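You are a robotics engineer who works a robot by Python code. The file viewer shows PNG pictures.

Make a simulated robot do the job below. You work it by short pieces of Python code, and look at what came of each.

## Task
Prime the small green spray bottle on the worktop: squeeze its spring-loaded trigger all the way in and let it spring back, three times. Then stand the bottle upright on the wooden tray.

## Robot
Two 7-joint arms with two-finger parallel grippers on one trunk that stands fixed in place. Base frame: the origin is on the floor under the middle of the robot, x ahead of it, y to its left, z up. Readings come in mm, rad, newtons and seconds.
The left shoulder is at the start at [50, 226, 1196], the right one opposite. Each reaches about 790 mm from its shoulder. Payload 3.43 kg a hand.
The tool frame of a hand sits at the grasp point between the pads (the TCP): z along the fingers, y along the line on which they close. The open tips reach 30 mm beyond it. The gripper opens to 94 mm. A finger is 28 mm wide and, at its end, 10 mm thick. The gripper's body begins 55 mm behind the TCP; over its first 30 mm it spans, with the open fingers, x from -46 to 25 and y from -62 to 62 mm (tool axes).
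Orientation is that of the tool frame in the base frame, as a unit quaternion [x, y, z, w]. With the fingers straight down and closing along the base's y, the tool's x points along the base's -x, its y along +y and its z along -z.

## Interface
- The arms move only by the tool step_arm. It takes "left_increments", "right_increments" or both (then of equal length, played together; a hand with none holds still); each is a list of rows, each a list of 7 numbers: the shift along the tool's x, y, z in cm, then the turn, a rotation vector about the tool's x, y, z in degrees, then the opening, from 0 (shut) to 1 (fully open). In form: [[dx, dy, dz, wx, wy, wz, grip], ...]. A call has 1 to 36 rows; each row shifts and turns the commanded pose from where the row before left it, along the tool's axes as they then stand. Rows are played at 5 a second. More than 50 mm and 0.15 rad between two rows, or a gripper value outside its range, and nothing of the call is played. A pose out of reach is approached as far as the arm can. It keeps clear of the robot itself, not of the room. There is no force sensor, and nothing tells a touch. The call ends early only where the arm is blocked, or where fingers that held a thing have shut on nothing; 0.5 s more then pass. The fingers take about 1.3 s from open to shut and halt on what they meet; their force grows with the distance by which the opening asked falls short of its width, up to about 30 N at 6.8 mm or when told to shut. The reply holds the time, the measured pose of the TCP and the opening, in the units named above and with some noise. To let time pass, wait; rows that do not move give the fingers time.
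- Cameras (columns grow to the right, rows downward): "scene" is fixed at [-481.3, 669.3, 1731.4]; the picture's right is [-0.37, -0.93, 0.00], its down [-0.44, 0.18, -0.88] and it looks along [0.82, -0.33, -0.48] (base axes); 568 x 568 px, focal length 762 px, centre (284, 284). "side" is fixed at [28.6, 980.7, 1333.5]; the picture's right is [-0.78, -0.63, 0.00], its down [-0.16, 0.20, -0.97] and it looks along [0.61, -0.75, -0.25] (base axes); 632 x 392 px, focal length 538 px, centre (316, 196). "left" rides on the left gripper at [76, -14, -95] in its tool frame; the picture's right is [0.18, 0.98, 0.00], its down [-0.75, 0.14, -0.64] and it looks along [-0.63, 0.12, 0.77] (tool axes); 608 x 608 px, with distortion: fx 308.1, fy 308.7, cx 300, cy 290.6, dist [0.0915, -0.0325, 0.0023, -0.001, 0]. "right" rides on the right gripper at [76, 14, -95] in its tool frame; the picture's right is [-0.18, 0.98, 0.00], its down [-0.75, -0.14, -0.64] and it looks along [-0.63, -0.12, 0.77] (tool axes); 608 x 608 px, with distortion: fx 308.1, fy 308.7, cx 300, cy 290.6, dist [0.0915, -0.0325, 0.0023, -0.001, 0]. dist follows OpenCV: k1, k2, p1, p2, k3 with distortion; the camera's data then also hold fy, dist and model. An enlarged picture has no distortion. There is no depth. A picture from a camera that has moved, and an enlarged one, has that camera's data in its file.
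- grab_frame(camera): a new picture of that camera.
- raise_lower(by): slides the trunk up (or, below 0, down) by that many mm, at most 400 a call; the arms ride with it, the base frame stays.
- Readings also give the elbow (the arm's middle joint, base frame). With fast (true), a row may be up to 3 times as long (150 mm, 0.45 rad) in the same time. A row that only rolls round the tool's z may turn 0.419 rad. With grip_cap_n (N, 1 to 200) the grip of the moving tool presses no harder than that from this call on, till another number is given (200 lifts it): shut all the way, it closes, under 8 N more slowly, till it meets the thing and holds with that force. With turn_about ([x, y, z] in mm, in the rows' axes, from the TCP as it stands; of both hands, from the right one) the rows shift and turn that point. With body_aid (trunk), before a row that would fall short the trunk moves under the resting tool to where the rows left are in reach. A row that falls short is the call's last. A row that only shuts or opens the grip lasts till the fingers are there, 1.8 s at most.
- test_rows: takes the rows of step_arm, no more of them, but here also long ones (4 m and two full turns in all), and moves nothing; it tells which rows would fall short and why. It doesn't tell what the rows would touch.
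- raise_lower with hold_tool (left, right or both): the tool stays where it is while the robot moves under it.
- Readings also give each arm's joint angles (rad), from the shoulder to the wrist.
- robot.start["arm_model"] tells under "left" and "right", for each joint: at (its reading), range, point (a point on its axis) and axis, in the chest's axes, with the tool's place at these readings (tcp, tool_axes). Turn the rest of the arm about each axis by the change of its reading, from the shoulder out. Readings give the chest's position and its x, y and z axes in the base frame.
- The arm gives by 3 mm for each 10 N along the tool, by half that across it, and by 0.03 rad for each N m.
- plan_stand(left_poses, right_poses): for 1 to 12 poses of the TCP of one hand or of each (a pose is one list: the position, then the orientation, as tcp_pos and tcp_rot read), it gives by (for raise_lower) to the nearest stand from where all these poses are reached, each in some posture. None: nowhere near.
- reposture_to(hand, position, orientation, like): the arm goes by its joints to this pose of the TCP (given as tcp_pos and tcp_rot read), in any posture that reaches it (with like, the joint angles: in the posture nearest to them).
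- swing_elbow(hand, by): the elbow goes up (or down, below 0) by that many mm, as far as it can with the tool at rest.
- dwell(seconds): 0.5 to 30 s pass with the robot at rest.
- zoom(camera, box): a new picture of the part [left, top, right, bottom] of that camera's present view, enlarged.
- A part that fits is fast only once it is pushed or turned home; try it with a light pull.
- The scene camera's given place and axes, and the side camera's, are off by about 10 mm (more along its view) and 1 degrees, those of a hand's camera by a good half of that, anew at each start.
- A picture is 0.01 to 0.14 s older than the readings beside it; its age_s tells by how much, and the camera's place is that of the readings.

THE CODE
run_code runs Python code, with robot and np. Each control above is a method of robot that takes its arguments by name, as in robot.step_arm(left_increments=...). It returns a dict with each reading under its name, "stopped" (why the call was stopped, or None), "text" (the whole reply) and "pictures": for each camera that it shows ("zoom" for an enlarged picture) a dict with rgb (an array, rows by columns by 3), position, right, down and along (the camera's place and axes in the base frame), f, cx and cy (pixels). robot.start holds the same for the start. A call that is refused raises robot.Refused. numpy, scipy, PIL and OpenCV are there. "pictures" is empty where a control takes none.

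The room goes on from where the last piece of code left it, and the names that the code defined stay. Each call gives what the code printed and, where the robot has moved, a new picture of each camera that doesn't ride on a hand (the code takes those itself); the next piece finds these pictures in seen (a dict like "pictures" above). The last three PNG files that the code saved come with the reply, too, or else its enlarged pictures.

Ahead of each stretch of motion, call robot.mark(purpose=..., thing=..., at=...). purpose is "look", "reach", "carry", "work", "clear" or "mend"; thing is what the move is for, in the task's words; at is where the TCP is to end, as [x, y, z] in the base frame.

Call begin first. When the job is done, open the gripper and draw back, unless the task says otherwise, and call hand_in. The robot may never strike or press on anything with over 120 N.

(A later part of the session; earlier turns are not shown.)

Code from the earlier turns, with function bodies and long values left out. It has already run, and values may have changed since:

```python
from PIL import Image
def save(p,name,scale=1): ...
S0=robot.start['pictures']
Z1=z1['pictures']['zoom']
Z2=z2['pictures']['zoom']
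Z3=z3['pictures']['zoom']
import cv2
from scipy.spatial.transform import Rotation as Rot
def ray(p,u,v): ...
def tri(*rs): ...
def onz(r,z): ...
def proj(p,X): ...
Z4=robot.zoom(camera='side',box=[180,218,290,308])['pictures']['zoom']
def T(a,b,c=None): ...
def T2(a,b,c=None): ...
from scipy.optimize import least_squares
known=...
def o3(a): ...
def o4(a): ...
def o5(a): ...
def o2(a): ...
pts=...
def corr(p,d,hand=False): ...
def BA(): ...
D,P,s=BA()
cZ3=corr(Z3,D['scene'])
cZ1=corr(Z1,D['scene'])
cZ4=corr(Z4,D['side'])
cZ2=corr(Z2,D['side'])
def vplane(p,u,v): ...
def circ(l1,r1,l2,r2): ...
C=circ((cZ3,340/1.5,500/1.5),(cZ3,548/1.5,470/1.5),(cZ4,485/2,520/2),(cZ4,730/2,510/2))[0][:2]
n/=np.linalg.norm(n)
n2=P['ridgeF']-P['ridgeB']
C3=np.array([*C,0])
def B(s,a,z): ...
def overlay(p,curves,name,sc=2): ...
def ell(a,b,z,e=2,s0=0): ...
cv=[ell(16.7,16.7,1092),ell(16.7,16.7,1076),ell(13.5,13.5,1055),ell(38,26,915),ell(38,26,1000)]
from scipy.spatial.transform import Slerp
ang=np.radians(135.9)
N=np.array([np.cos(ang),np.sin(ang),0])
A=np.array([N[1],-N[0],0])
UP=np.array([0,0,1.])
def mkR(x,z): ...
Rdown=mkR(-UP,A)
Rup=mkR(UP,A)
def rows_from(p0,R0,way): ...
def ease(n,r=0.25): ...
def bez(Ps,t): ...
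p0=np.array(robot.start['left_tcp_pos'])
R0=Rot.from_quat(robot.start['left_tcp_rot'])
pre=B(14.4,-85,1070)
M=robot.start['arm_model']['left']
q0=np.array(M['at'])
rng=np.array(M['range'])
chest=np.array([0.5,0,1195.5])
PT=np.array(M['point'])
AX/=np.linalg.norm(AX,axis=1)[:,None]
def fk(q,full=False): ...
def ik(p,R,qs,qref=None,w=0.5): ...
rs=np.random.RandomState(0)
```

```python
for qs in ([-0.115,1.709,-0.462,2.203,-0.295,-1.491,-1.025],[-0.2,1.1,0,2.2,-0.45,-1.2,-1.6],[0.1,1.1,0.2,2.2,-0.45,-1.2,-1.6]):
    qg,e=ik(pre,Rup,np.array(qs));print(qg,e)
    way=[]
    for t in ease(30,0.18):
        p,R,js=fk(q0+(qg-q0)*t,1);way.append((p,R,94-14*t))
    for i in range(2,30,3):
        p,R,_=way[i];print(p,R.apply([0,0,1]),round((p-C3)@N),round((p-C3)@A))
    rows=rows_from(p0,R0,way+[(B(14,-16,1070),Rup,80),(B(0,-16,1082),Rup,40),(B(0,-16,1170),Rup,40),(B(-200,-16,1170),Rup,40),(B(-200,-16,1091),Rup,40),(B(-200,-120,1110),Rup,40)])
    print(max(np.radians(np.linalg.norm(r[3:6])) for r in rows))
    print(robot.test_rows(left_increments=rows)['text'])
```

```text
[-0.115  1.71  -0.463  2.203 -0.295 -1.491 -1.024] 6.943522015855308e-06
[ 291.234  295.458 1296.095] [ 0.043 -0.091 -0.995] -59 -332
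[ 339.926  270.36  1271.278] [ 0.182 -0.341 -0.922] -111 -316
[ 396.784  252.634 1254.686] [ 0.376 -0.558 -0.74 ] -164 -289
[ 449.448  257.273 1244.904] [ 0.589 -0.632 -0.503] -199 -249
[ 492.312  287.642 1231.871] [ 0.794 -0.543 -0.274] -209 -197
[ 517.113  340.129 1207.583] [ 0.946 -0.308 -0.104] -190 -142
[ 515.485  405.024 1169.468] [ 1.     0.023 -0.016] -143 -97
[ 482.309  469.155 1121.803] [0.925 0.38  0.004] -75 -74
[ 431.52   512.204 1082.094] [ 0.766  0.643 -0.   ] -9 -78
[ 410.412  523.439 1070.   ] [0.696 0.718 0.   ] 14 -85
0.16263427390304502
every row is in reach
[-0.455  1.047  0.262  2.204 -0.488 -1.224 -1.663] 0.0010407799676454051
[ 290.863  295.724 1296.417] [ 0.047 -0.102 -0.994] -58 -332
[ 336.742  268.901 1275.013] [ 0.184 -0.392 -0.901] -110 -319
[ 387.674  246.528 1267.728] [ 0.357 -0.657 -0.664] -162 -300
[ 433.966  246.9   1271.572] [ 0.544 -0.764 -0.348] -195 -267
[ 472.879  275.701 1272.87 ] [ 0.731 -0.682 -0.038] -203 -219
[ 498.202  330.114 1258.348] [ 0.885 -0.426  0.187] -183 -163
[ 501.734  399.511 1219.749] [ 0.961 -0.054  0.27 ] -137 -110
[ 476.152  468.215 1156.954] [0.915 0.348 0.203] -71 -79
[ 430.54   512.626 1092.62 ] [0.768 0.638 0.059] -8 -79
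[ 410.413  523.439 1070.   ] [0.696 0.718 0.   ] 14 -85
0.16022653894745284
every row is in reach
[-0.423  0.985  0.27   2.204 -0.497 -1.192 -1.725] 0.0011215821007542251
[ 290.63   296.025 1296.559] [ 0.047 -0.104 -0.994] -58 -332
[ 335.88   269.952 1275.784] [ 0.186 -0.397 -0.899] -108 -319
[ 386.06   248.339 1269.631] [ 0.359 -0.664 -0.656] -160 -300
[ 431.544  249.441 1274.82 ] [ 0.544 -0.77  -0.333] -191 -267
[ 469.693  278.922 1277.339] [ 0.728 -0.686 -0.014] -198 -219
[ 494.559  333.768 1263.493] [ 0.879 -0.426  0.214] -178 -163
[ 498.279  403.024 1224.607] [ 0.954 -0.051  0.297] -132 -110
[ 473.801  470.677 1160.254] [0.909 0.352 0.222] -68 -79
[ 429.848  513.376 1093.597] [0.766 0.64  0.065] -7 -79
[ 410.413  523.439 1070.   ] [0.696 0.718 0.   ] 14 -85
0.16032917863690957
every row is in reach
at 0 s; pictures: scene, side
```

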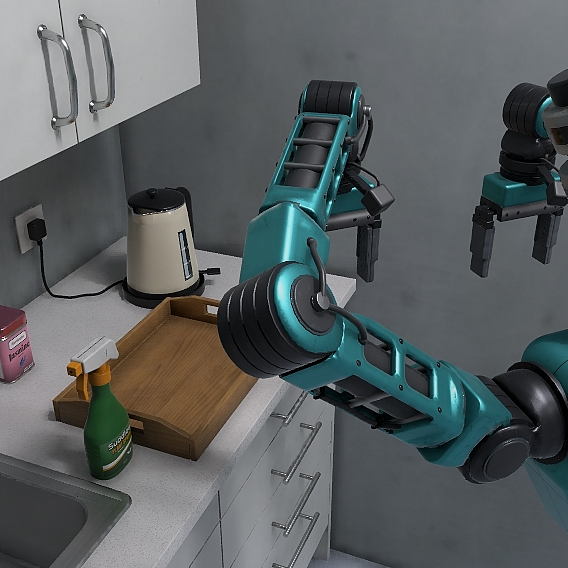

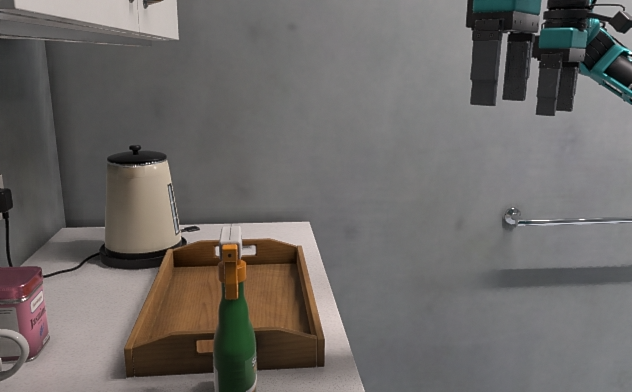

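```python
qg,e=ik(pre,Rup,np.array([-0.3,1.4,-0.1,2.2,-0.4,-1.4,-1.3]))
K=12
Q=np.array([q0+(qg-q0)*t for t in np.linspace(0,1,K+1)[1:]])
guide=[bez([p0,B(-30,-215,1150),pre],t) for t in np.linspace(0,1,K+1)[1:]]
def f(x):
    Q=np.vstack([q0,x.reshape(K,7)]);F=[fk(q) for q in Q];r=[]
    for i in range(K):
        r+=list((F[i+1][0]-guide[i])/250)+list((F[i+1][0]-F[i][0])/100)+list((F[i+1][1]*F[i][1].inv()).as_rotvec()*1.5)+list(Q[i+1]-Q[i])
    r+=list((F[-1][0]-pre))+list(300*(F[-1][1]*Rup.inv()).as_rotvec())
    return np.array(r)
s=least_squares(f,Q.ravel(),bounds=(np.tile(rng[:,0]+.12,K),np.tile(rng[:,1]-.12,K)),max_nfev=25)
Q=np.vstack([q0,s.x.reshape(K,7)]);print(Q)
from scipy.interpolate import CubicSpline
cs=CubicSpline(np.linspace(0,1,K+1),Q)
way=[]
for t in ease(28,0.15):
    p,R=fk(cs(t));way.append((p,R,94-14*t))
way[-1]=(pre,Rup,80)
for p,R,_ in way[1::2]:
    tips=[p+R.apply([0,y,30]) for y in(-55,55)]
    print(p,R.apply([0,0,1]),[round((t-C3)@A) for t in tips])
rows=rows_from(p0,R0,way+[(B(14,-16,1070),Rup,80),(B(0,-16,1082),Rup,40),(B(0,-16,1170),Rup,40),(B(-200,-16,1170),Rup,40),(B(-200,-16,1091),Rup,40),(B(-200,-120,1110),Rup,40)])
print(max(np.radians(np.linalg.norm(r[3:6])) for r in rows))
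print(robot.test_rows(left_increments=rows)['text'])
```

```text
[[ 0.093  2.221  0.607  1.884 -0.681  1.894 -2.491]
 [ 0.01   1.943  0.704  1.882 -0.732  1.843 -2.349]
 [-0.087  1.679  0.814  1.888 -0.789  1.767 -2.245]
 [-0.2    1.439  0.921  1.905 -0.836  1.65  -2.181]
 [-0.321  1.226  1.     1.936 -0.861  1.477 -2.149]
 [-0.439  1.042  1.031  1.98  -0.86   1.251 -2.137]
 [-0.538  0.89   1.008  2.033 -0.839  0.981 -2.132]
 [-0.608  0.773  0.939  2.092 -0.805  0.678 -2.126]
 [-0.642  0.698  0.835  2.149 -0.764  0.351 -2.115]
 [-0.632  0.663  0.711  2.197 -0.717  0.005 -2.098]
 [-0.573  0.665  0.579  2.228 -0.661 -0.352 -2.073]
 [-0.462  0.694  0.448  2.233 -0.594 -0.713 -2.035]
 [-0.309  0.741  0.322  2.204 -0.512 -1.065 -1.98 ]]
[ 279.103  308.259 1301.606] [ 0.013 -0.066 -0.998] [-371, -294]
[ 292.508  318.886 1285.042] [ 0.06  -0.258 -0.964] [-353, -284]
[ 310.224  334.083 1261.974] [ 0.154 -0.502 -0.851] [-324, -273]
[ 326.392  350.155 1239.197] [ 0.281 -0.686 -0.671] [-291, -262]
[ 340.787  367.399 1216.942] [ 0.437 -0.78  -0.448] [-255, -251]
[ 353.519  385.752 1195.529] [ 0.603 -0.768 -0.217] [-218, -237]
[ 364.95   404.965 1175.162] [ 0.757 -0.654 -0.012] [-181, -219]
[ 375.404  424.783 1155.818] [ 0.876 -0.459  0.146] [-147, -197]
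[ 384.958  444.998 1137.338] [ 0.947 -0.212  0.243] [-117, -171]
[ 393.477  465.384 1119.543] [0.961 0.057 0.272] [-92, -142]
[ 400.754  485.668 1102.308] [0.918 0.318 0.235] [-74, -112]
[ 406.56   505.479 1085.543] [0.826 0.547 0.137] [-61, -82]
[ 409.634  519.009 1073.767] [0.732 0.68  0.037] [-56, -62]
[ 410.412  523.439 1070.   ] [0.696 0.718 0.   ] [-55, -55]
0.16510061460885753
left hand would fall short: row 25, 26, 27, 28, 29, 31, 32, 33, 34 (row 25: the arm would meet the robot's body; short by 10.0 mm and 0.122 rad; another posture of the arm reaches the last pose; with body_aid the robot looks for a place from which the rows are in reach)
at 0 s; pictures: scene, side
```

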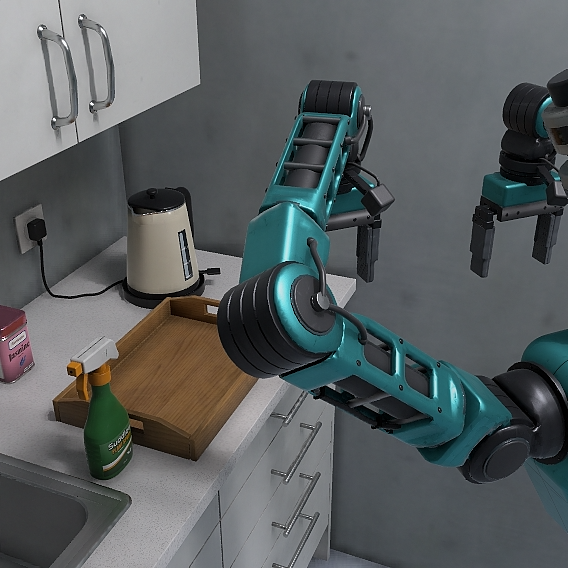

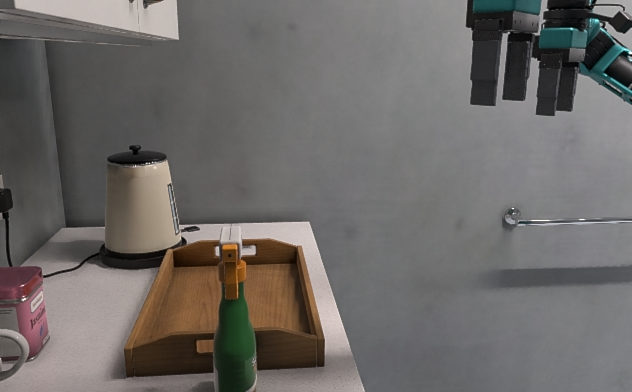

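```python
def plan(qend,wg=250):
    qg,e=ik(pre,Rup,np.array(qend))
    Ql=np.array([q0+(qg-q0)*t for t in np.linspace(0,1,K+1)[1:]])
    def f(x):
        Q=np.vstack([q0,x.reshape(K-1,7),qg]);F=[fk(q) for q in Q];r=[]
        for i in range(K):
            r+=list((F[i+1][0]-guide[i])/wg)+list((F[i+1][0]-F[i][0])/100)+list((F[i+1][1]*F[i][1].inv()).as_rotvec()*1.5)+list(Q[i+1]-Q[i])+list(0.6*(Q[i+1]-Ql[i])[[1,2,4]])
        return np.array(r)
    s=least_squares(f,Ql[:-1].ravel(),max_nfev=12)
    Q=np.vstack([q0,s.x.reshape(K-1,7),qg]);cs=CubicSpline(np.linspace(0,1,K+1),Q)
    way=[(*fk(cs(t)),94-14*t) for t in ease(30,0.13)];way[-1]=(pre,Rup,80)
    return Q,way
tail=[(B(14,-16,1070),Rup,80),(B(0,-16,1082),Rup,40),(B(0,-16,1170),Rup,40),(B(-200,-16,1170),Rup,40),(B(-200,-16,1091),Rup,40),(B(-200,-120,1110),Rup,40)]
Q,way=plan([-0.115,1.709,-0.462,2.203,-0.295,-1.491,-1.025]);print(Q)
for p,R,_ in way[1::2]:
    tips=[p+R.apply([0,y,30]) for y in(-55,55)]
    print(p,R.apply([0,0,1]),[round((t-C3)@A) for t in tips])
rows=rows_from(p0,R0,way+tail)
print(max(np.radians(np.linalg.norm(r[3:6])) for r in rows))
print(robot.test_rows(left_increments=rows)['text'])
```

```text
[[ 0.093  2.221  0.607  1.884 -0.681  1.894 -2.491]
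 [ 0.135  2.186  0.454  1.884 -0.682  1.779 -2.345]
 [ 0.183  2.158  0.297  1.883 -0.681  1.652 -2.202]
 [ 0.235  2.144  0.132  1.885 -0.674  1.502 -2.066]
 [ 0.288  2.151 -0.041  1.897 -0.656  1.318 -1.937]
 [ 0.331  2.179 -0.219  1.928 -0.623  1.084 -1.814]
 [ 0.356  2.219 -0.391  1.986 -0.574  0.79  -1.697]
 [ 0.348  2.253 -0.542  2.07  -0.512  0.427 -1.585]
 [ 0.298  2.251 -0.651  2.165 -0.443  0.001 -1.476]
 [ 0.207  2.185 -0.696  2.243 -0.378 -0.455 -1.365]
 [ 0.09   2.056 -0.669  2.273 -0.332 -0.884 -1.249]
 [-0.023  1.889 -0.584  2.254 -0.306 -1.233 -1.134]
 [-0.115  1.71  -0.463  2.203 -0.295 -1.491 -1.024]]
[ 278.914  307.579 1301.966] [ 0.002 -0.026 -1.   ] [-369, -295]
[ 292.208  316.394 1286.379] [ 0.016 -0.103 -0.995] [-348, -288]
[ 309.952  327.981 1266.237] [ 0.054 -0.197 -0.979] [-317, -280]
[ 328.53   339.917 1246.223] [ 0.114 -0.277 -0.954] [-283, -271]
[ 347.957  352.51  1226.205] [ 0.2   -0.337 -0.92 ] [-248, -261]
[ 367.857  366.106 1206.   ] [ 0.313 -0.371 -0.874] [-210, -248]
[ 387.511  381.03  1185.523] [ 0.452 -0.37  -0.812] [-171, -232]
[ 405.887  397.483 1164.9  ] [ 0.608 -0.323 -0.725] [-134, -212]
[ 421.551  415.486 1144.577] [ 0.761 -0.222 -0.61 ] [-101, -187]
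[ 432.583  434.947 1125.402] [ 0.881 -0.063 -0.469] [-74, -158]
[ 437.049  455.673 1108.272] [ 0.938  0.136 -0.318] [-57, -128]
[ 434.284  477.44  1093.636] [ 0.921  0.347 -0.178] [-50, -100]
[ 425.125  499.975 1081.179] [ 0.837  0.543 -0.068] [-50, -75]
[ 414.46   517.598 1072.59 ] [ 0.735  0.678 -0.012] [-53, -60]
[ 410.412  523.439 1070.   ] [0.696 0.718 0.   ] [-55, -55]
0.17325520491899482
left hand would fall short: row 25, 26, 27, 28, 29, 30, 31, 32, 33, 34, 35, 36 (row 25: joint 3, 5 at its end (1 is at the shoulder); short by 14.0 mm and 0.192 rad; another posture of the arm reaches the last pose; with body_aid the robot looks for a place from which the rows are in reach)
at 0 s; pictures: scene, side
```

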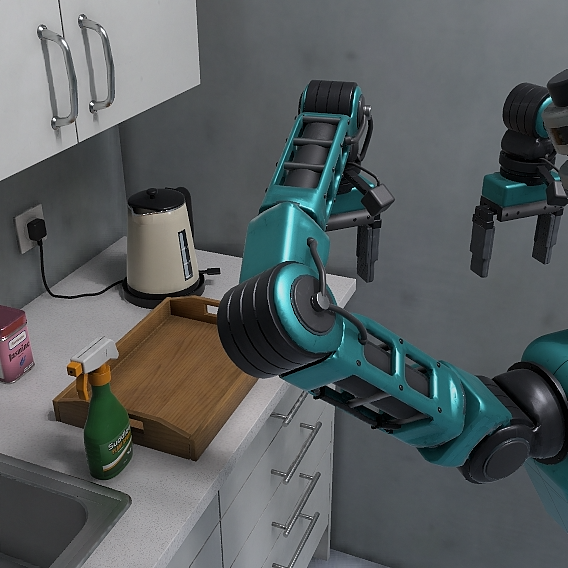

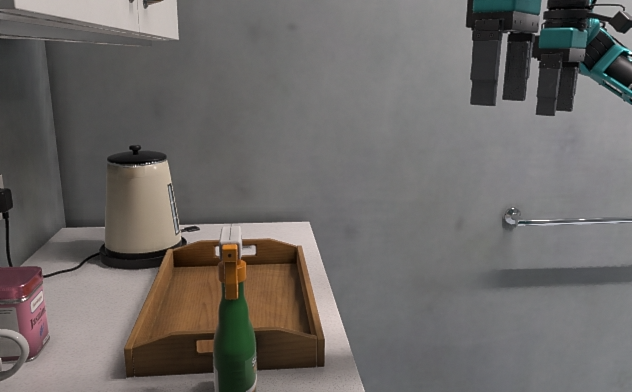

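```python
def sample(Q,n):
    cs=CubicSpline(np.linspace(0,1,len(Q)),Q);ts=np.linspace(0,1,120);F=[fk(cs(t)) for t in ts]
    c=np.r_[0,np.cumsum([np.hypot((F[i+1][1]*F[i][1].inv()).magnitude(),np.linalg.norm(F[i+1][0]-F[i][0])/300) for i in range(119)])];c/=c[-1]
    w=[(*fk(cs(np.interp(t,c,ts))),94-14*t) for t in ease(n,0.12)];w[-1]=(pre,Rup,80);return w
pre=B(14.4,-95,1070);guide=[bez([p0,B(-30,-215,1150),pre],t) for t in np.linspace(0,1,K+1)[1:]]
cand=[]
for qe in ([-0.455,1.047,0.262,2.204,-0.488,-1.224,-1.663],[-0.45,1.3,0.1,2.204,-0.42,-1.35,-1.4]):
    Q,_=plan(qe);Ql=np.array([q0+(Q[-1]-q0)*t for t in np.linspace(0,1,K+1)])
    for b in(1,0.6,0.3):
        w=sample(b*Q+(1-b)*Ql,31);rows=rows_from(p0,R0,w+[tail[i] for i in(0,2,3,4,5)])
        print(len(cand),b,max(np.radians(np.linalg.norm(r[3:6])) for r in rows).round(3),max(((p+R.apply([0,y,30]))-C3)@A for p,R,_ in w for y in(-55,55)).round(),min((p-C3)@N for p,R,_ in w).round(),robot.test_rows(left_increments=rows)['text'][:150])
        cand.append(w)
```

```text
0 1 0.144 -57.0 -72.0 left hand would fall short: row 28, 29, 30, 31, 32, 33, 34, 35, 36 (row 28: the arm would meet the robot's body; short by 11.0 mm and 0.122 rad; anoth
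1 0.6 0.143 -49.0 -139.0 every row is in reach
2 0.3 0.146 -45.0 -177.0 every row is in reach
3 1 0.145 -55.0 -77.0 left hand would fall short: row 28, 29, 30, 31, 32, 33, 34, 35, 36 (row 28: the arm would meet the robot's body; short by 10.0 mm and 0.105 rad; anoth
4 0.6 0.143 -48.0 -148.0 every row is in reach
5 0.3 0.146 -44.0 -189.0 every row is in reach
at 0 s; pictures: scene, side
```

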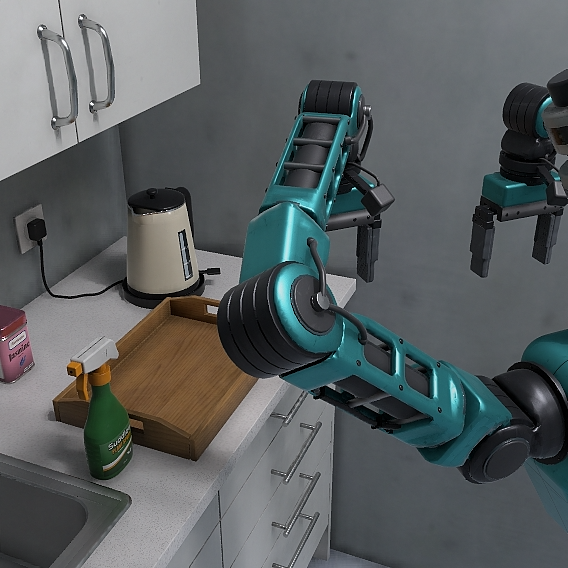

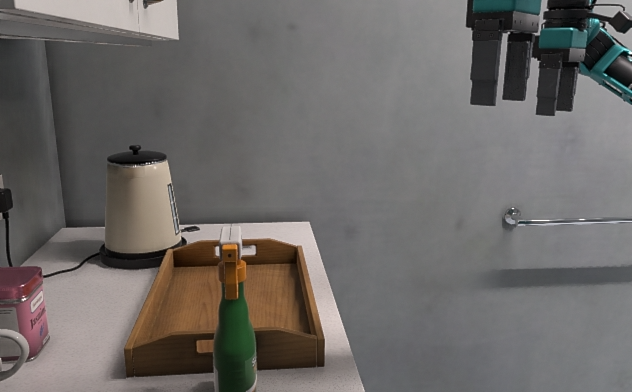

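```python
cmd={'p':p0.copy(),'R':R0,'g':94}
def play(way,**kw):
    r=robot.step_arm(left_increments=rows_from(cmd['p'],cmd['R'],way),**kw)
    cmd['p'],cmd['R'],cmd['g']=way[-1]
    p=np.array(r['left_tcp_pos']);R=Rot.from_quat(r['left_tcp_rot'])
    print('t',r['time_s'],'stopped',r['stopped'],'pos',p,'s,a',round((p-C3)@N,1),round((p-C3)@A,1),'err',p-cmd['p'],'rot err',np.degrees((cmd['R'].inv()*R).as_rotvec()),'w',r['left_grip_width'])
    return r
robot.mark(purpose='reach',thing='trigger of the small green spray bottle',at=[float(x) for x in pre])
r=play(cand[4]);print(r['text'])
H1=robot.grab_frame(camera='left')['pictures']['left'];save(H1,'h1.png',1.5)
```

```text
t 6.6 stopped None pos [ 402.7  516.  1069.5] s,a 14.8 -95.7 err [-0.753 -0.258 -0.5  ] rot err [ 0.157 -0.043  0.106] w 78.9
time_s: 6.6
left_tcp_pos: [402.7, 516.0, 1069.5]
left_tcp_rot: [0.651, 0.276, 0.65, -0.277]
left_grip_width: 78.9
left_joint angles: [-0.649, 1.265, 0.297, 2.239, -0.452, -1.358, -1.438]
left_elbow: [15.0, 518.5, 1114.7]
right_tcp_pos: [283.9, 16.8, 1271.0]
right_tcp_rot: [0.001, 1.0, 0.001, 0.0]
right_grip_width: 93.8
right_joint angles: [2.077, 0.154, -1.182, 1.681, -0.984, 1.922, -1.405]
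right_elbow: [312.0, -255.5, 1349.9]
left joints allow a turn about the tool's z of: [1.745, -3.665]
trunk travel left (down, up): [-223.0, 44.0]
chest position: [1.4, 0.5, 1195.6]
chest axes: [[1.0, 0.0, -0.0001], [0.0, 1.0, 0.0], [0.0001, 0.0, 1.0]]
at 7 s; pictures: scene, side, h1.png
```

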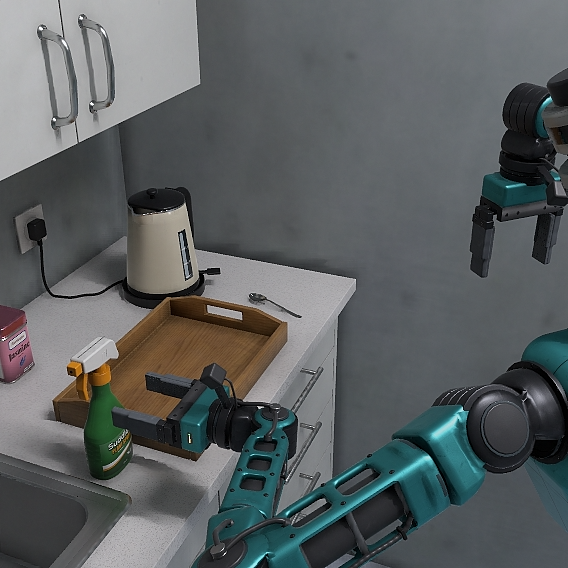

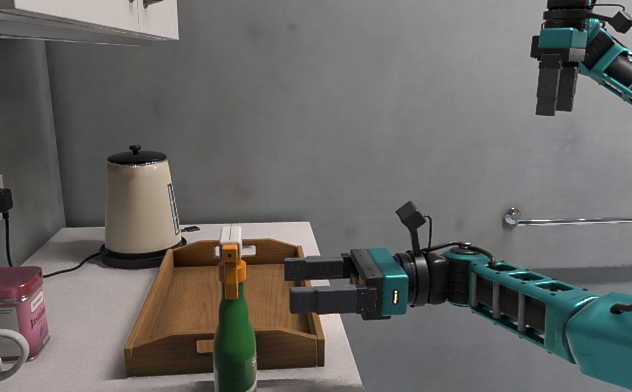

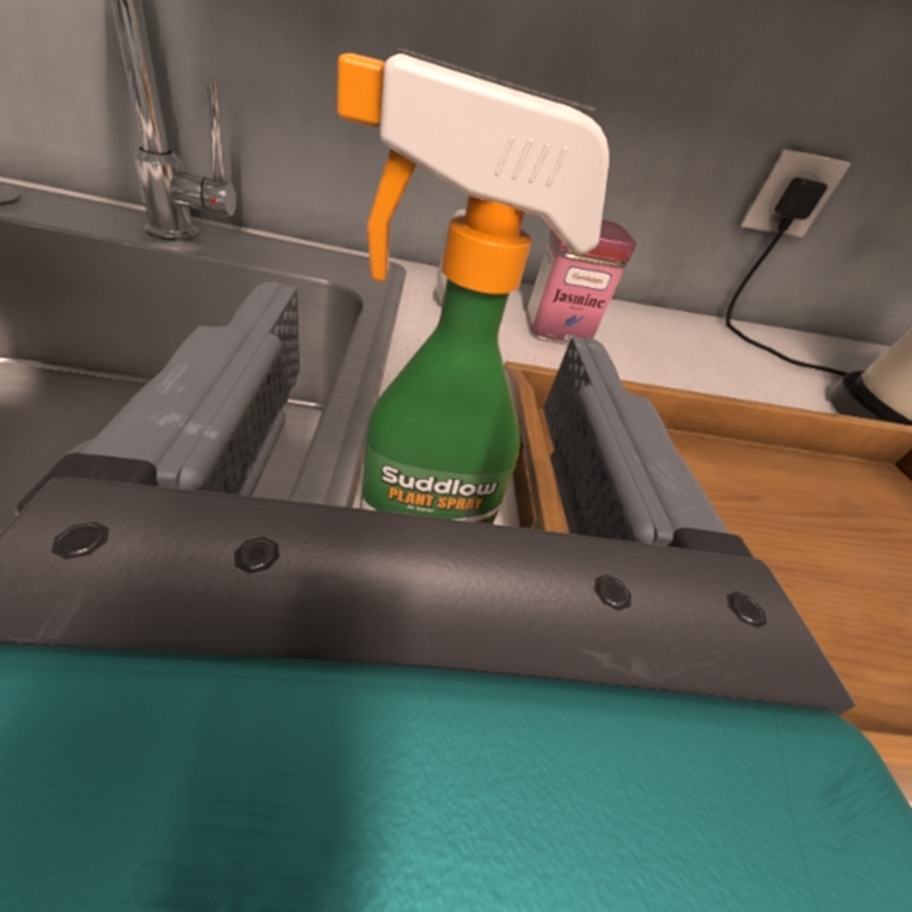

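```python
r1=r
def fingers(r):
    p=np.array(r['left_tcp_pos']);R=Rot.from_quat(r['left_tcp_rot']);w=r['left_grip_width']/2
    return [[p+R.apply([x,sg*w,z]) for x,z in((14,-40),(14,30),(-14,30),(-14,-40))] for sg in(1,-1)]
G1=robot.zoom(camera='left',box=[160,20,440,300])['pictures']['zoom']
G2=robot.zoom(camera='scene',box=[55,320,205,470])['pictures']['zoom']
G3=robot.zoom(camera='side',box=[200,218,370,323])['pictures']['zoom']
cv=[ell(16.7,16.7,1091),ell(16.7,16.7,1073.5),[P['ridgeF'],P['ridgeB']],[P['tipF'],P['tipN'],P['bendN']]]+fingers(r)
overlay(corr(G1,D['left']),cv,'o1.png');overlay(corr(G2,D['scene']),cv,'o2.png');overlay(corr(G3,D['side']),cv,'o3.png')
```

```text
at 7 s; pictures: o1.png, o2.png, o3.png
```

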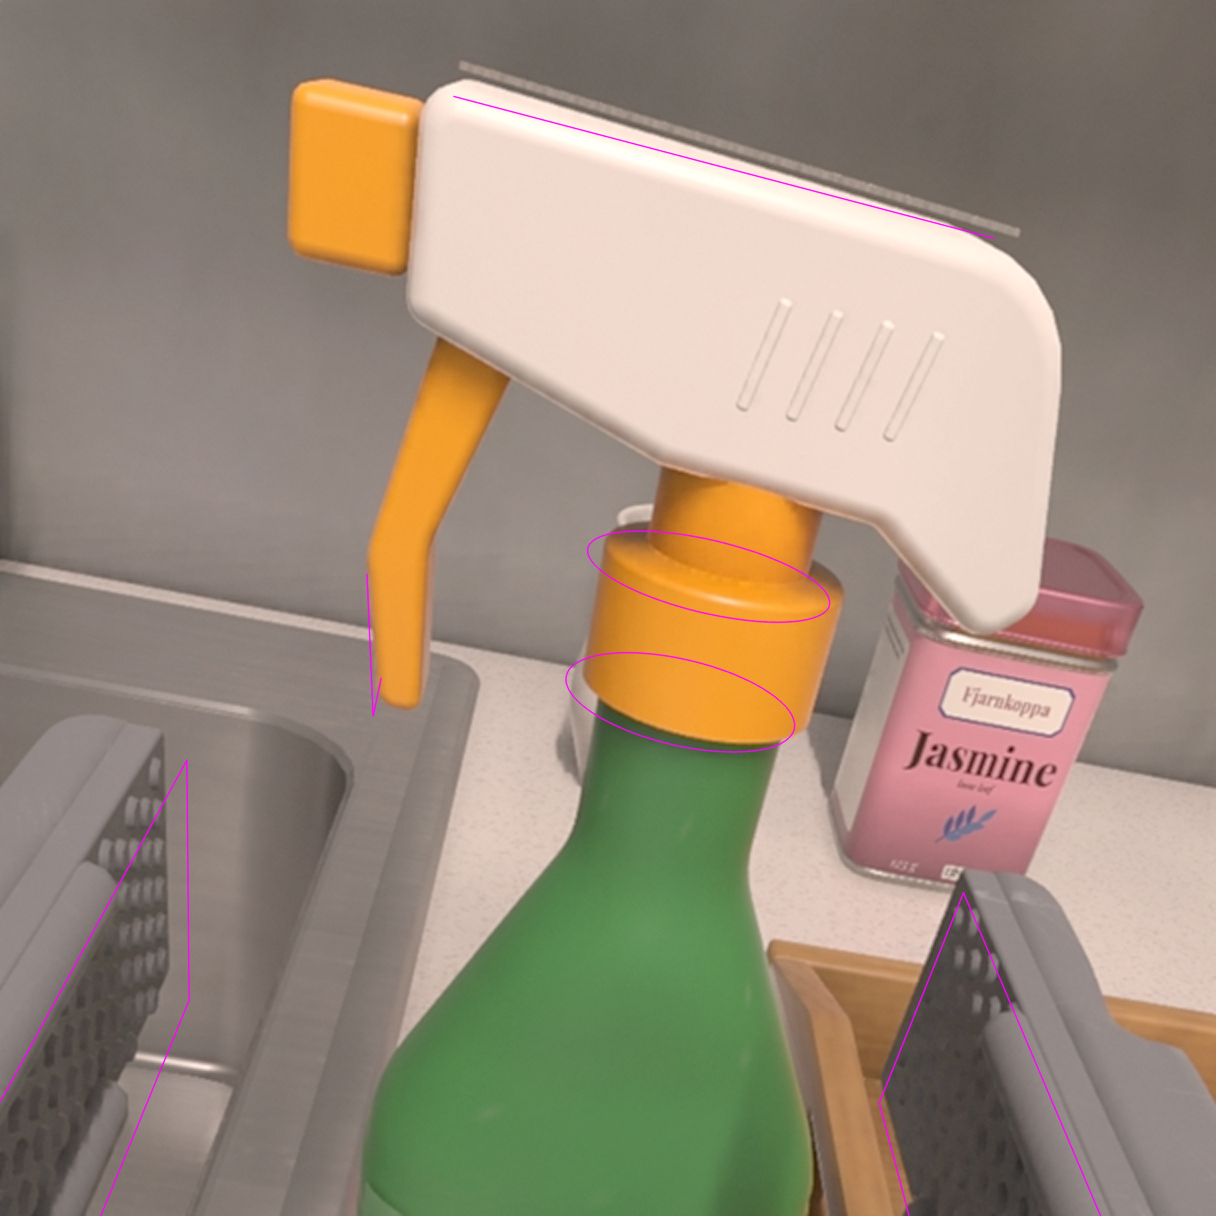

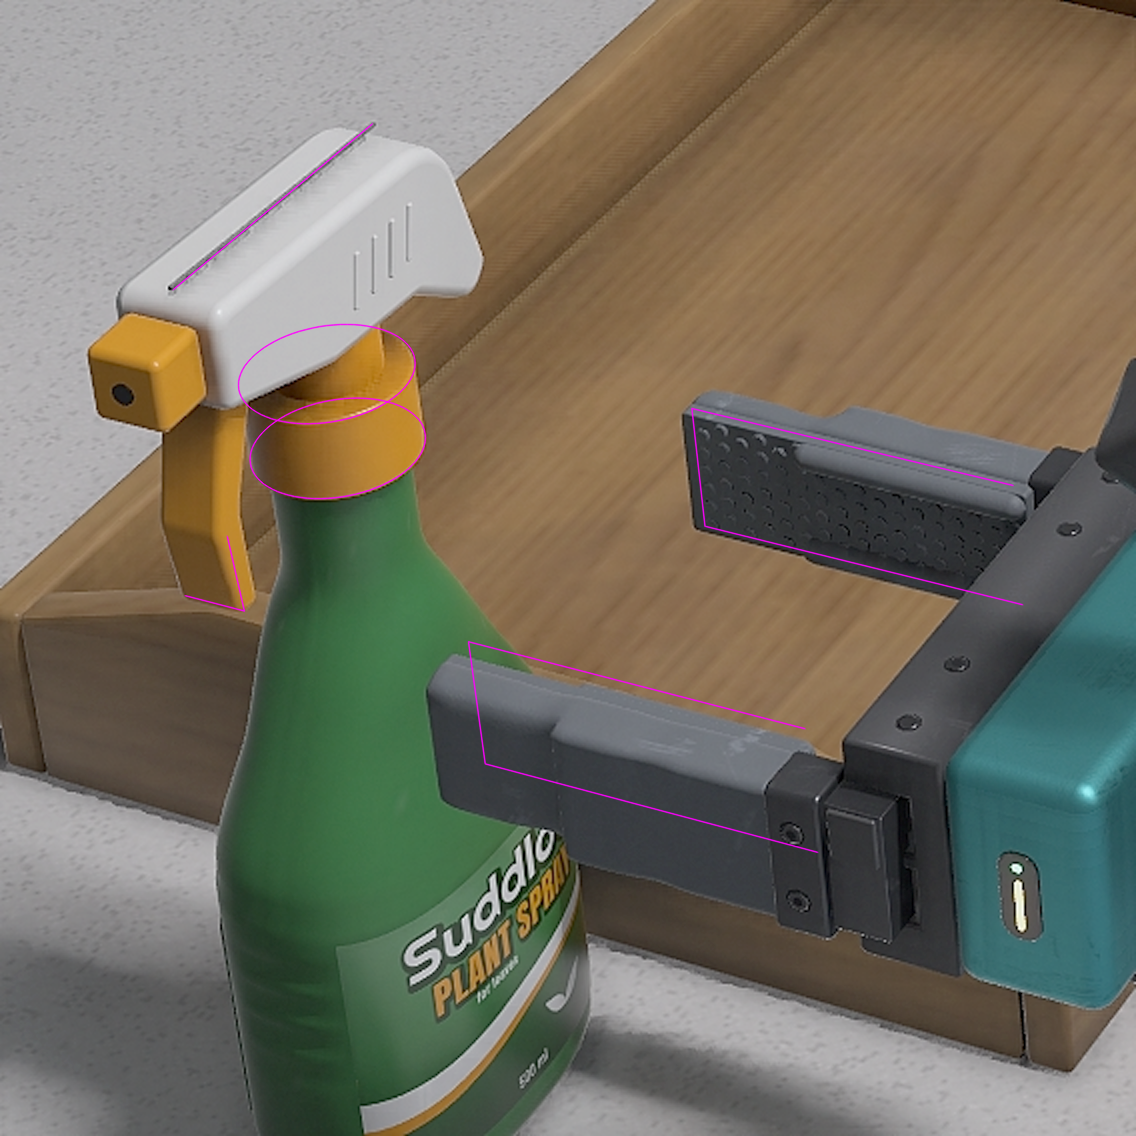

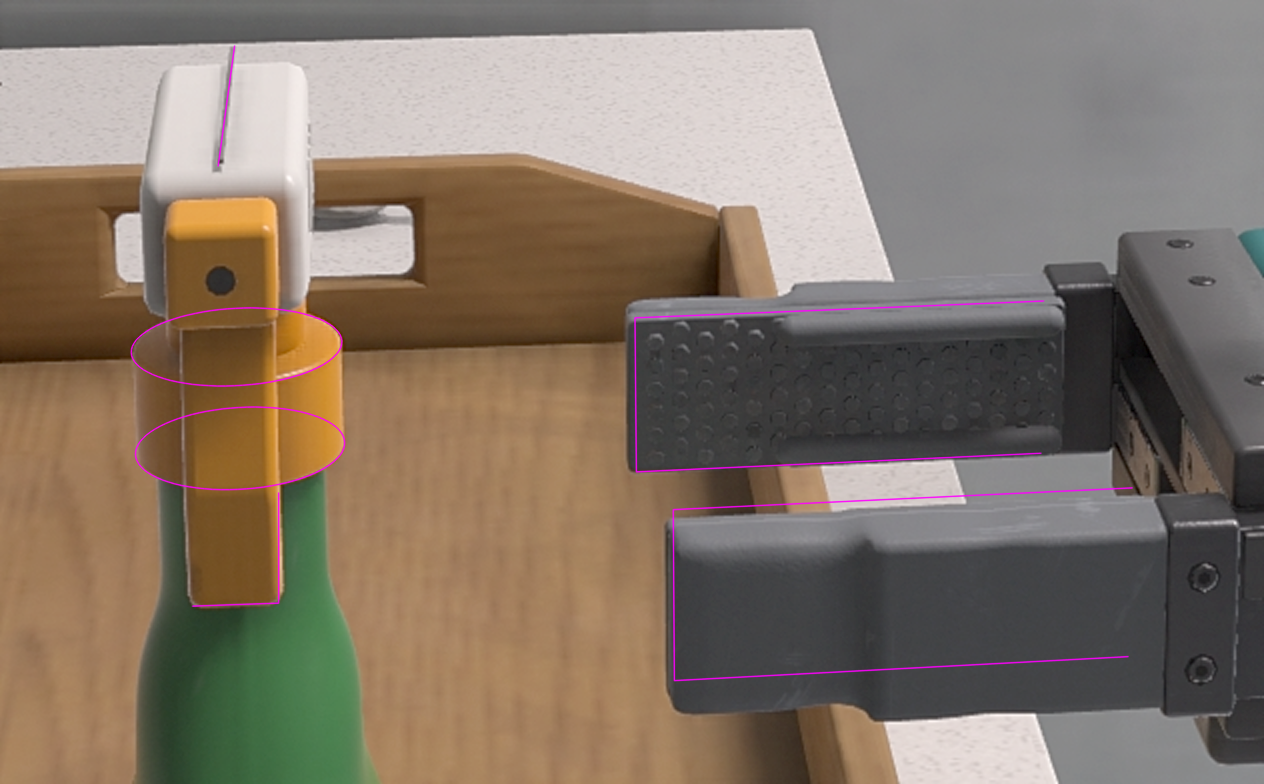

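```python
pp=np.array(r['left_tcp_pos']);RR=Rot.from_quat(r['left_tcp_rot']);hw=r['left_grip_width']/2+1.7
def FT(x,sg):return pp+RR.apply([x,sg*hw,30])
known+=[('left',G1,162/2,727/2,FT(14,-1)),('left',G1,168/2,972/2,FT(-14,-1)),('left',G1,963/2,872/2,FT(14,1)),('left',G1,881/2,1078/2,FT(-14,1)),
('scene',G2,681/2,411/2,FT(14,1)),('scene',G2,695/2,529/2,FT(-14,1)),('scene',G2,456/2,654/2,FT(14,-1)),
('side',G3,626/2,318/2,FT(14,1)),('side',G3,629/2,471/2,FT(-14,1))]
pts['ridgeF'].append(('left',G1,461/2,65/2));pts['ridgeB'].append(('left',G1,1018/2,232/2))
pts['rib1t']=[o3((467,255)),('left',G1,785/2,302/2)];pts['rib4b']=[o3((529,262)),('left',G1,889/2,437/2)]
pts['rib1b']=[o3((467,320)),('left',G1,742/2,406/2)]
pts['tail']=[('scene',G2,466/2,295/2),('left',G1,990/2,632/2)]
D,P,s=BA();print(D,s.cost)
cZ3=corr(Z3,D['scene']);cZ4=corr(Z4,D['side'])
cc=circ((cZ3,340/1.5,500/1.5),(cZ3,548/1.5,470/1.5),(cZ4,485/2,520/2),(cZ4,730/2,510/2))[0];print(cc)
C3=np.array([*cc[:2],0])
for k in P:print(k,round((P[k]-C3)@N,1),round((P[k]-C3)@A,1),P[k][2].round(1))
def ona(p,u,v,a):
    o,d=ray(p,u,v);X=o+d*(a-(o-C3)@A)/(d@A);return np.array([(X-C3)@N,X[2]])
cG1=corr(G1,D['left'])
for nm,u,v,a in[('trig top front',439,338,-6),('trig top back',510,378,-6),('bend front',368,550,-6),('bend back',428,548,-6),('tip front',380,702,-6),('tip back',418,708,-6),('tail',990,633,-10),('collar back',842,595,0),('collar back low',808,722,0),('collar front',584,672,0),('neck back low',748,880,0),('neck front low',570,840,0)]:print(nm,ona(cG1,u/2,v/2,a))
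```

```text
{'scene': array([-4.435,  0.959,  8.844,  0.002,  0.007,  0.009]), 'side': array([ 1.144,  1.259,  2.352,  0.002,  0.006, -0.005]), 'left': array([ 5.515,  4.582,  0.694,  0.001, -0.001, -0.001])} 22.648924832858004
[480.636 571.794  16.642]
hole 58.5 -0.1 1124.6
ridgeF 40.7 0.0 1136.1
ridgeB -24.8 -0.2 1133.5
tipN 42.7 -6.5 1066.5
tipF 42.9 6.5 1066.8
bendN 44.6 -7.0 1085.4
nozN 57.1 -7.4 1132.0
tNRb -53.1 -120.2 912.7
tNLb -57.0 146.9 913.2
tNLt -56.3 146.1 956.0
tFLt -436.3 141.0 956.1
tFLf -424.4 130.0 921.6
tNRt -54.6 -119.6 956.0
corner -730.1 -177.8 912.4
rib1t 1.5 -12.0 1122.7
rib4b -14.3 -11.8 1111.6
rib1b 3.7 -11.9 1111.6
tail -34.9 -9.1 1090.8
trig top front [  40.032 1110.955]
trig top back [  31.197 1108.368]
bend front [  46.565 1085.531]
bend back [  38.948 1087.208]
tip front [  43.471 1065.73 ]
tip back [  38.197 1065.854]
tail [ -35.059 1091.442]
collar back [ -16.717 1089.747]
collar back low [ -17.077 1071.717]
collar front [  16.04  1072.889]
neck back low [ -14.866 1045.423]
neck front low [  13.686 1047.005]
at 7 s; pictures: none, as the robot has not moved
```

```python
def line(p1,g1,n,via=None,r=0.3):
    Ps=[cmd['p']]+(via or [])+[p1];g0=cmd['g']
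    return[(bez(Ps,t),cmd['R'],g0+(g1-g0)*t) for t in ease(n,r)]
def fl(p):return[float(x) for x in p]
ZS=1066.5;AS=-15.5
tgt=B(14.0,AS,ZS)
robot.mark(purpose='reach',thing='trigger of the small green spray bottle',at=fl(tgt))
r=play(line(tgt,70,6))
def look(r,box=[120,60,500,440]):
    global G1,G2,G3
    G1=robot.zoom(camera='left',box=box)['pictures']['zoom']
    G2=robot.zoom(camera='scene',box=[40,320,210,490])['pictures']['zoom']
    G3=robot.zoom(camera='side',box=[160,218,330,323])['pictures']['zoom']
    save(G1,'o1.png',1.5);save(G2,'o2.png',1.5);save(G3,'o3.png',1.5)
look(r,[100,0,500,400]);Grest=(G1,G2,G3)
```

```text
t 8.3 stopped None pos [ 457.5  569.2 1066.1] s,a 14.8 -18.0 err [-2.296 -1.206 -0.4  ] rot err [-0.024  0.244  0.161] w 70.0
at 8 s; pictures: scene, side, o1.png, o2.png, o3.png
```

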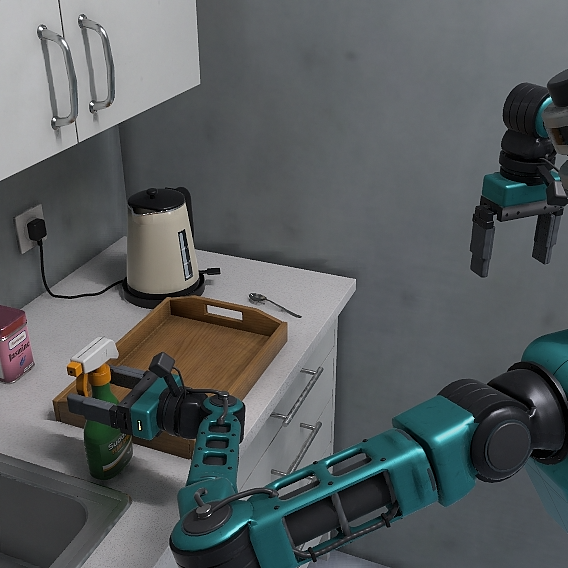

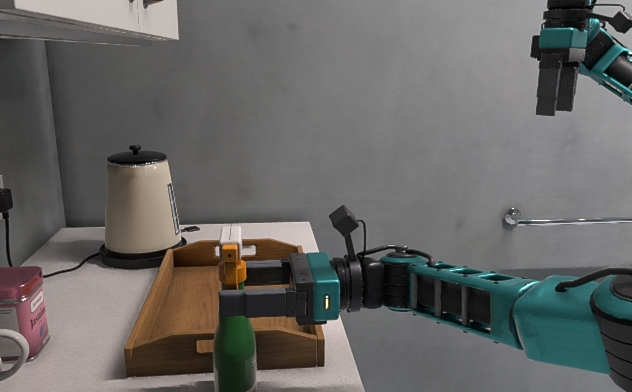

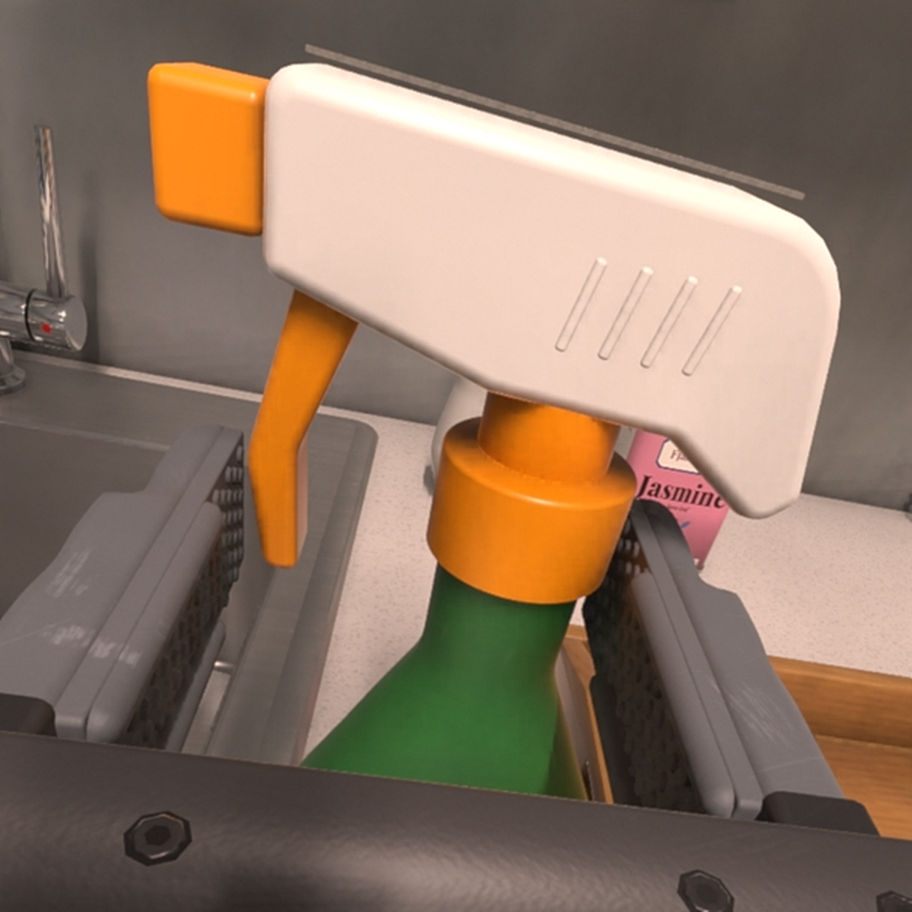

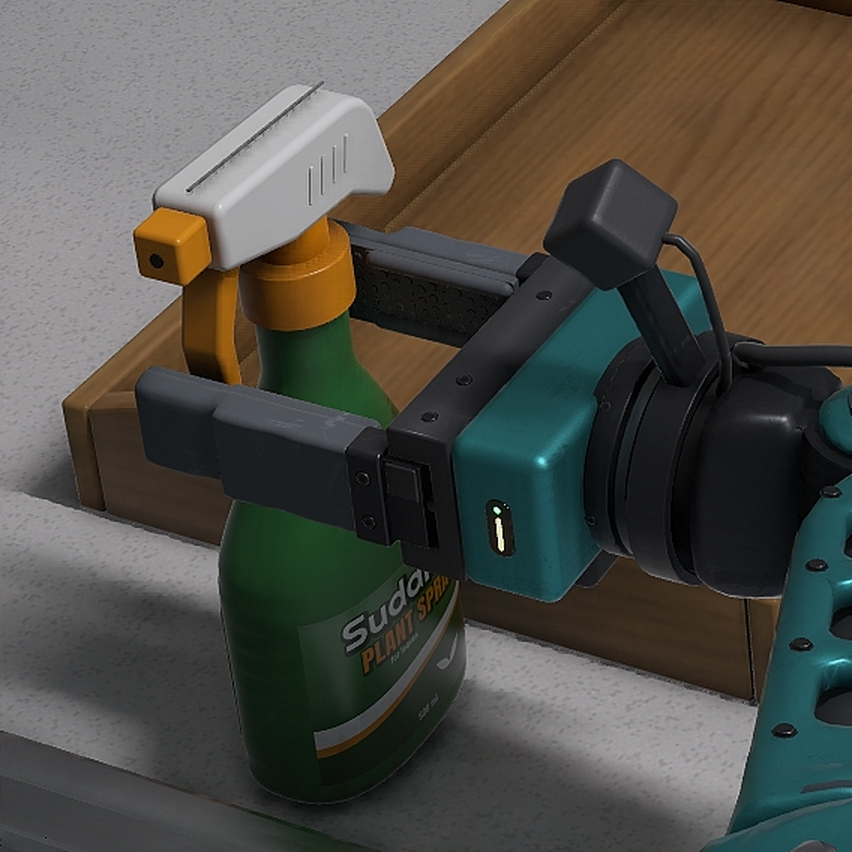

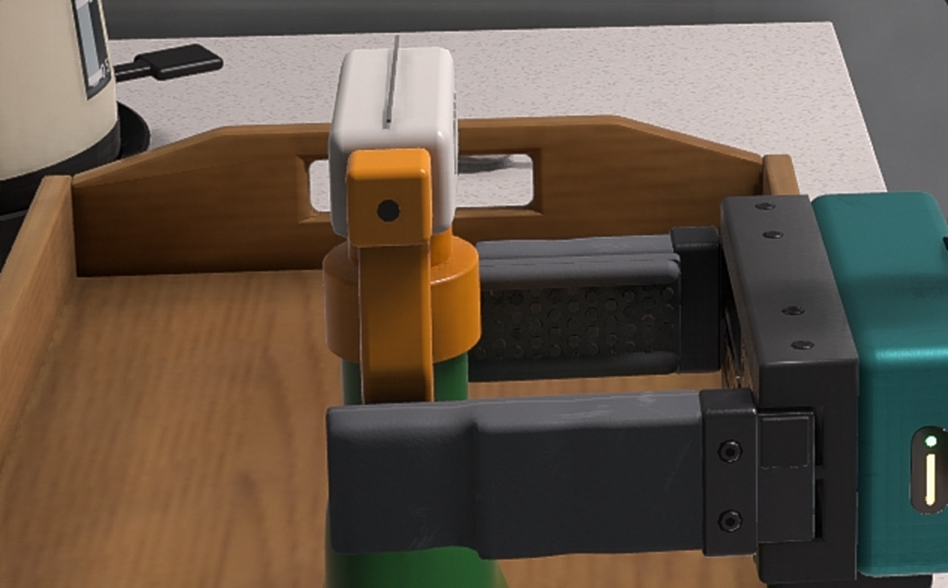

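```python
cmd['p']=np.array(r['left_tcp_pos']);AS=-16.5;ZS=1066.2
robot.mark(purpose='work',thing='trigger of the spray bottle (first squeeze)',at=fl(B(9.6,AS,ZS)))
r=play([(B(s_,AS,ZS),Rup,w_) for w_,s_ in[(63,14.5),(58,14.3),(54,13.2),(50,11.5),(46,9.7)]])
look(r,[100,0,500,400])
```

```text
t 10.3 stopped None pos [ 463.8  568.4 1065.4] s,a 9.7 -14.2 err [ 1.612  1.704 -0.8  ] rot err [ 0.306  0.192 -0.169] w 50.4
at 10 s; pictures: scene, side, o1.png, o2.png, o3.png
```

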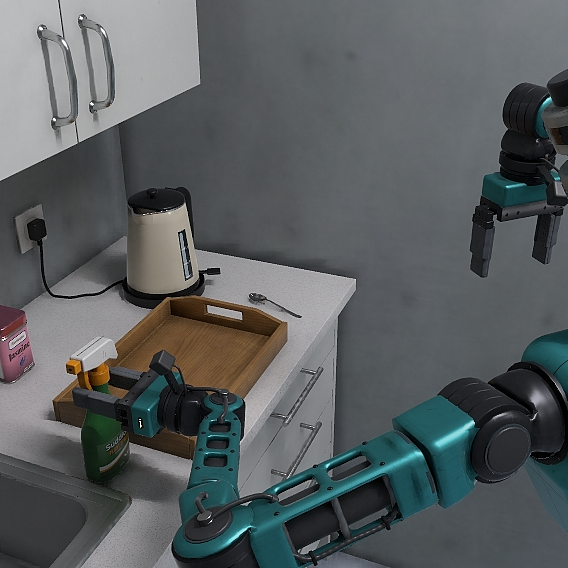

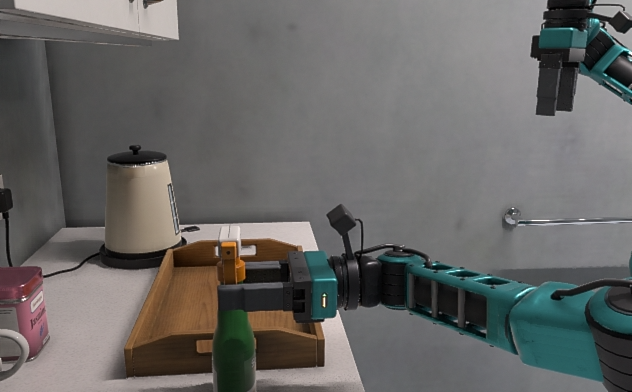

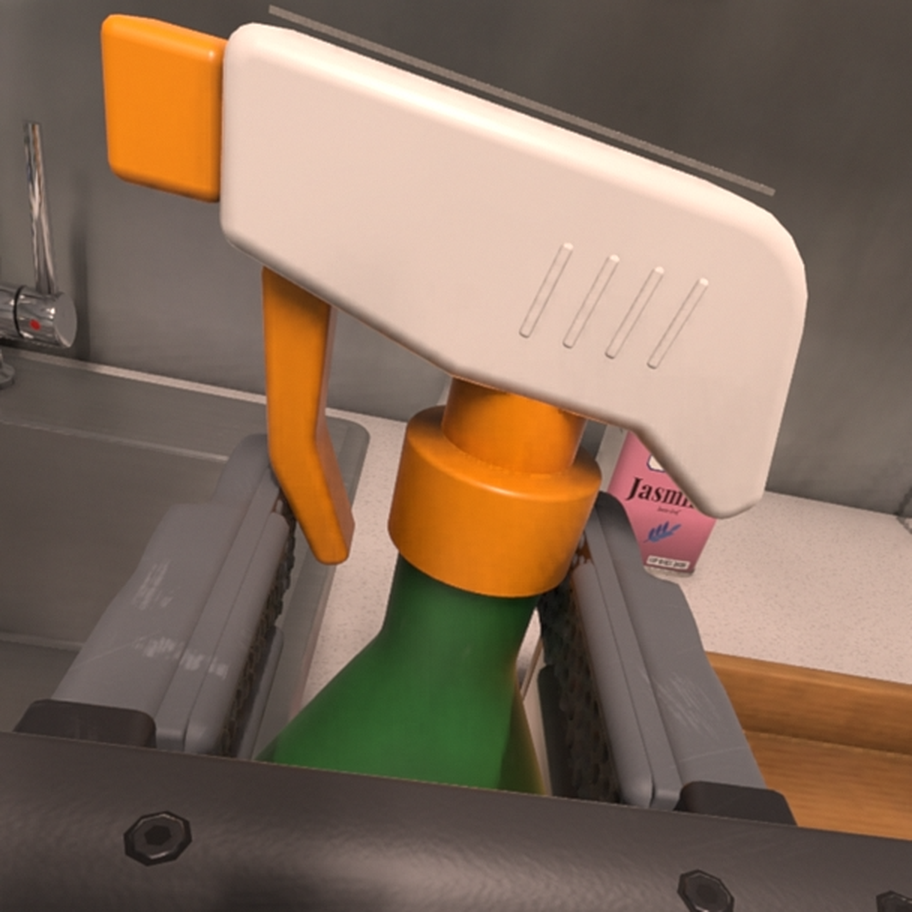

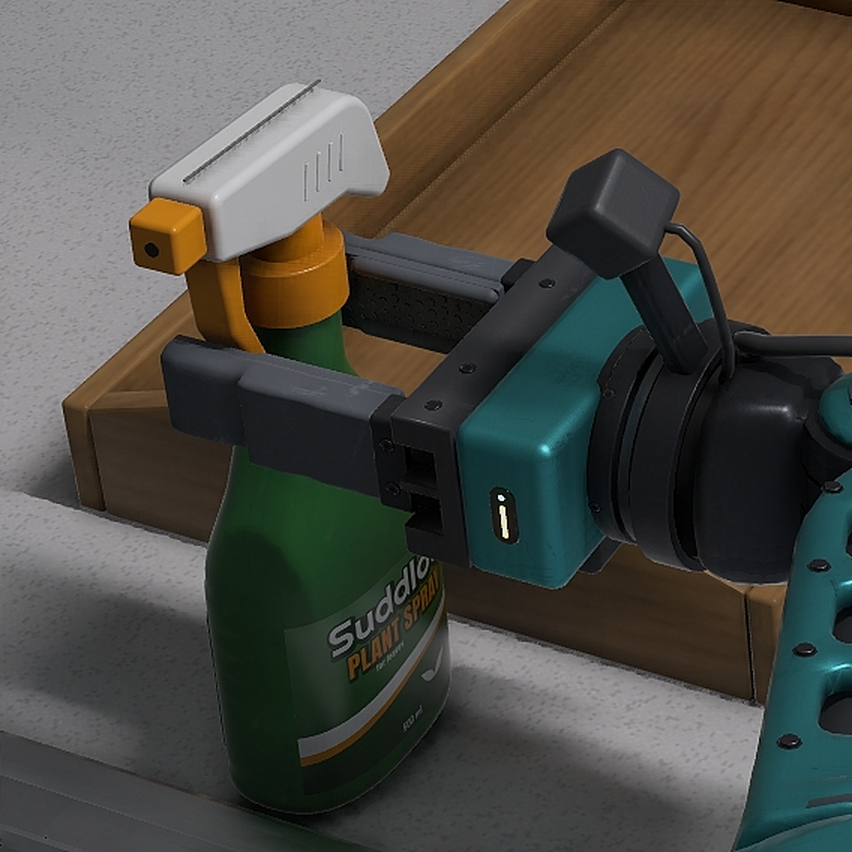

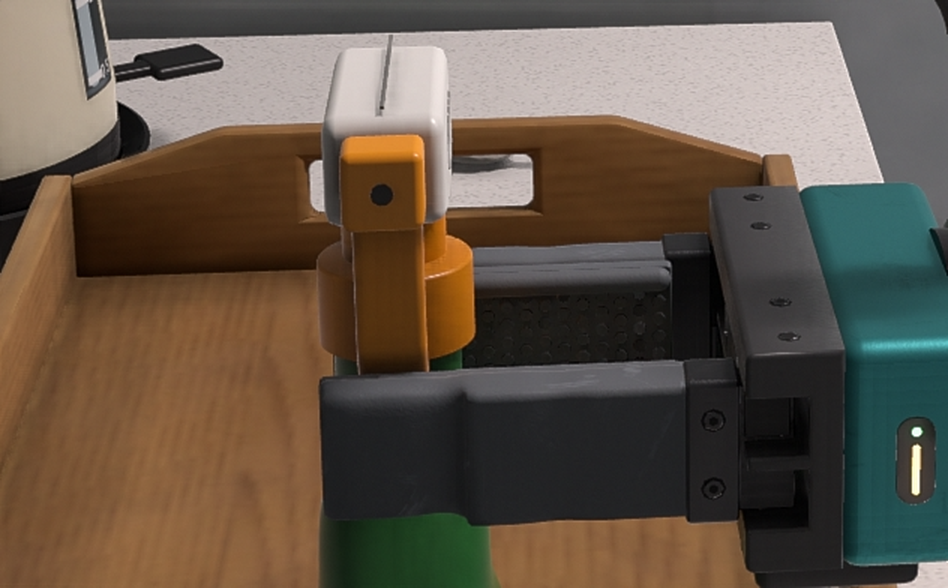

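```python
Gmid=(G1,G2,G3)
robot.mark(purpose='work',thing='trigger of the spray bottle (first squeeze)',at=fl(B(7.5,AS+2,ZS)))
r=play([(B(s_,AS,ZS),Rup,w_) for w_,s_ in[(41,8.3),(36,7.5),(32,7.5),(32,7.5)]])
look(r,[100,0,500,400]);Gfull=(G1,G2,G3)
```

```text
t 11.2 stopped None pos [ 465.9  567.4 1066.5] s,a 7.5 -13.4 err [2.132 2.235 0.3  ] rot err [ 0.231  0.075 -0.032] w 49.9
at 11 s; pictures: scene, side, o1.png, o2.png, o3.png
```

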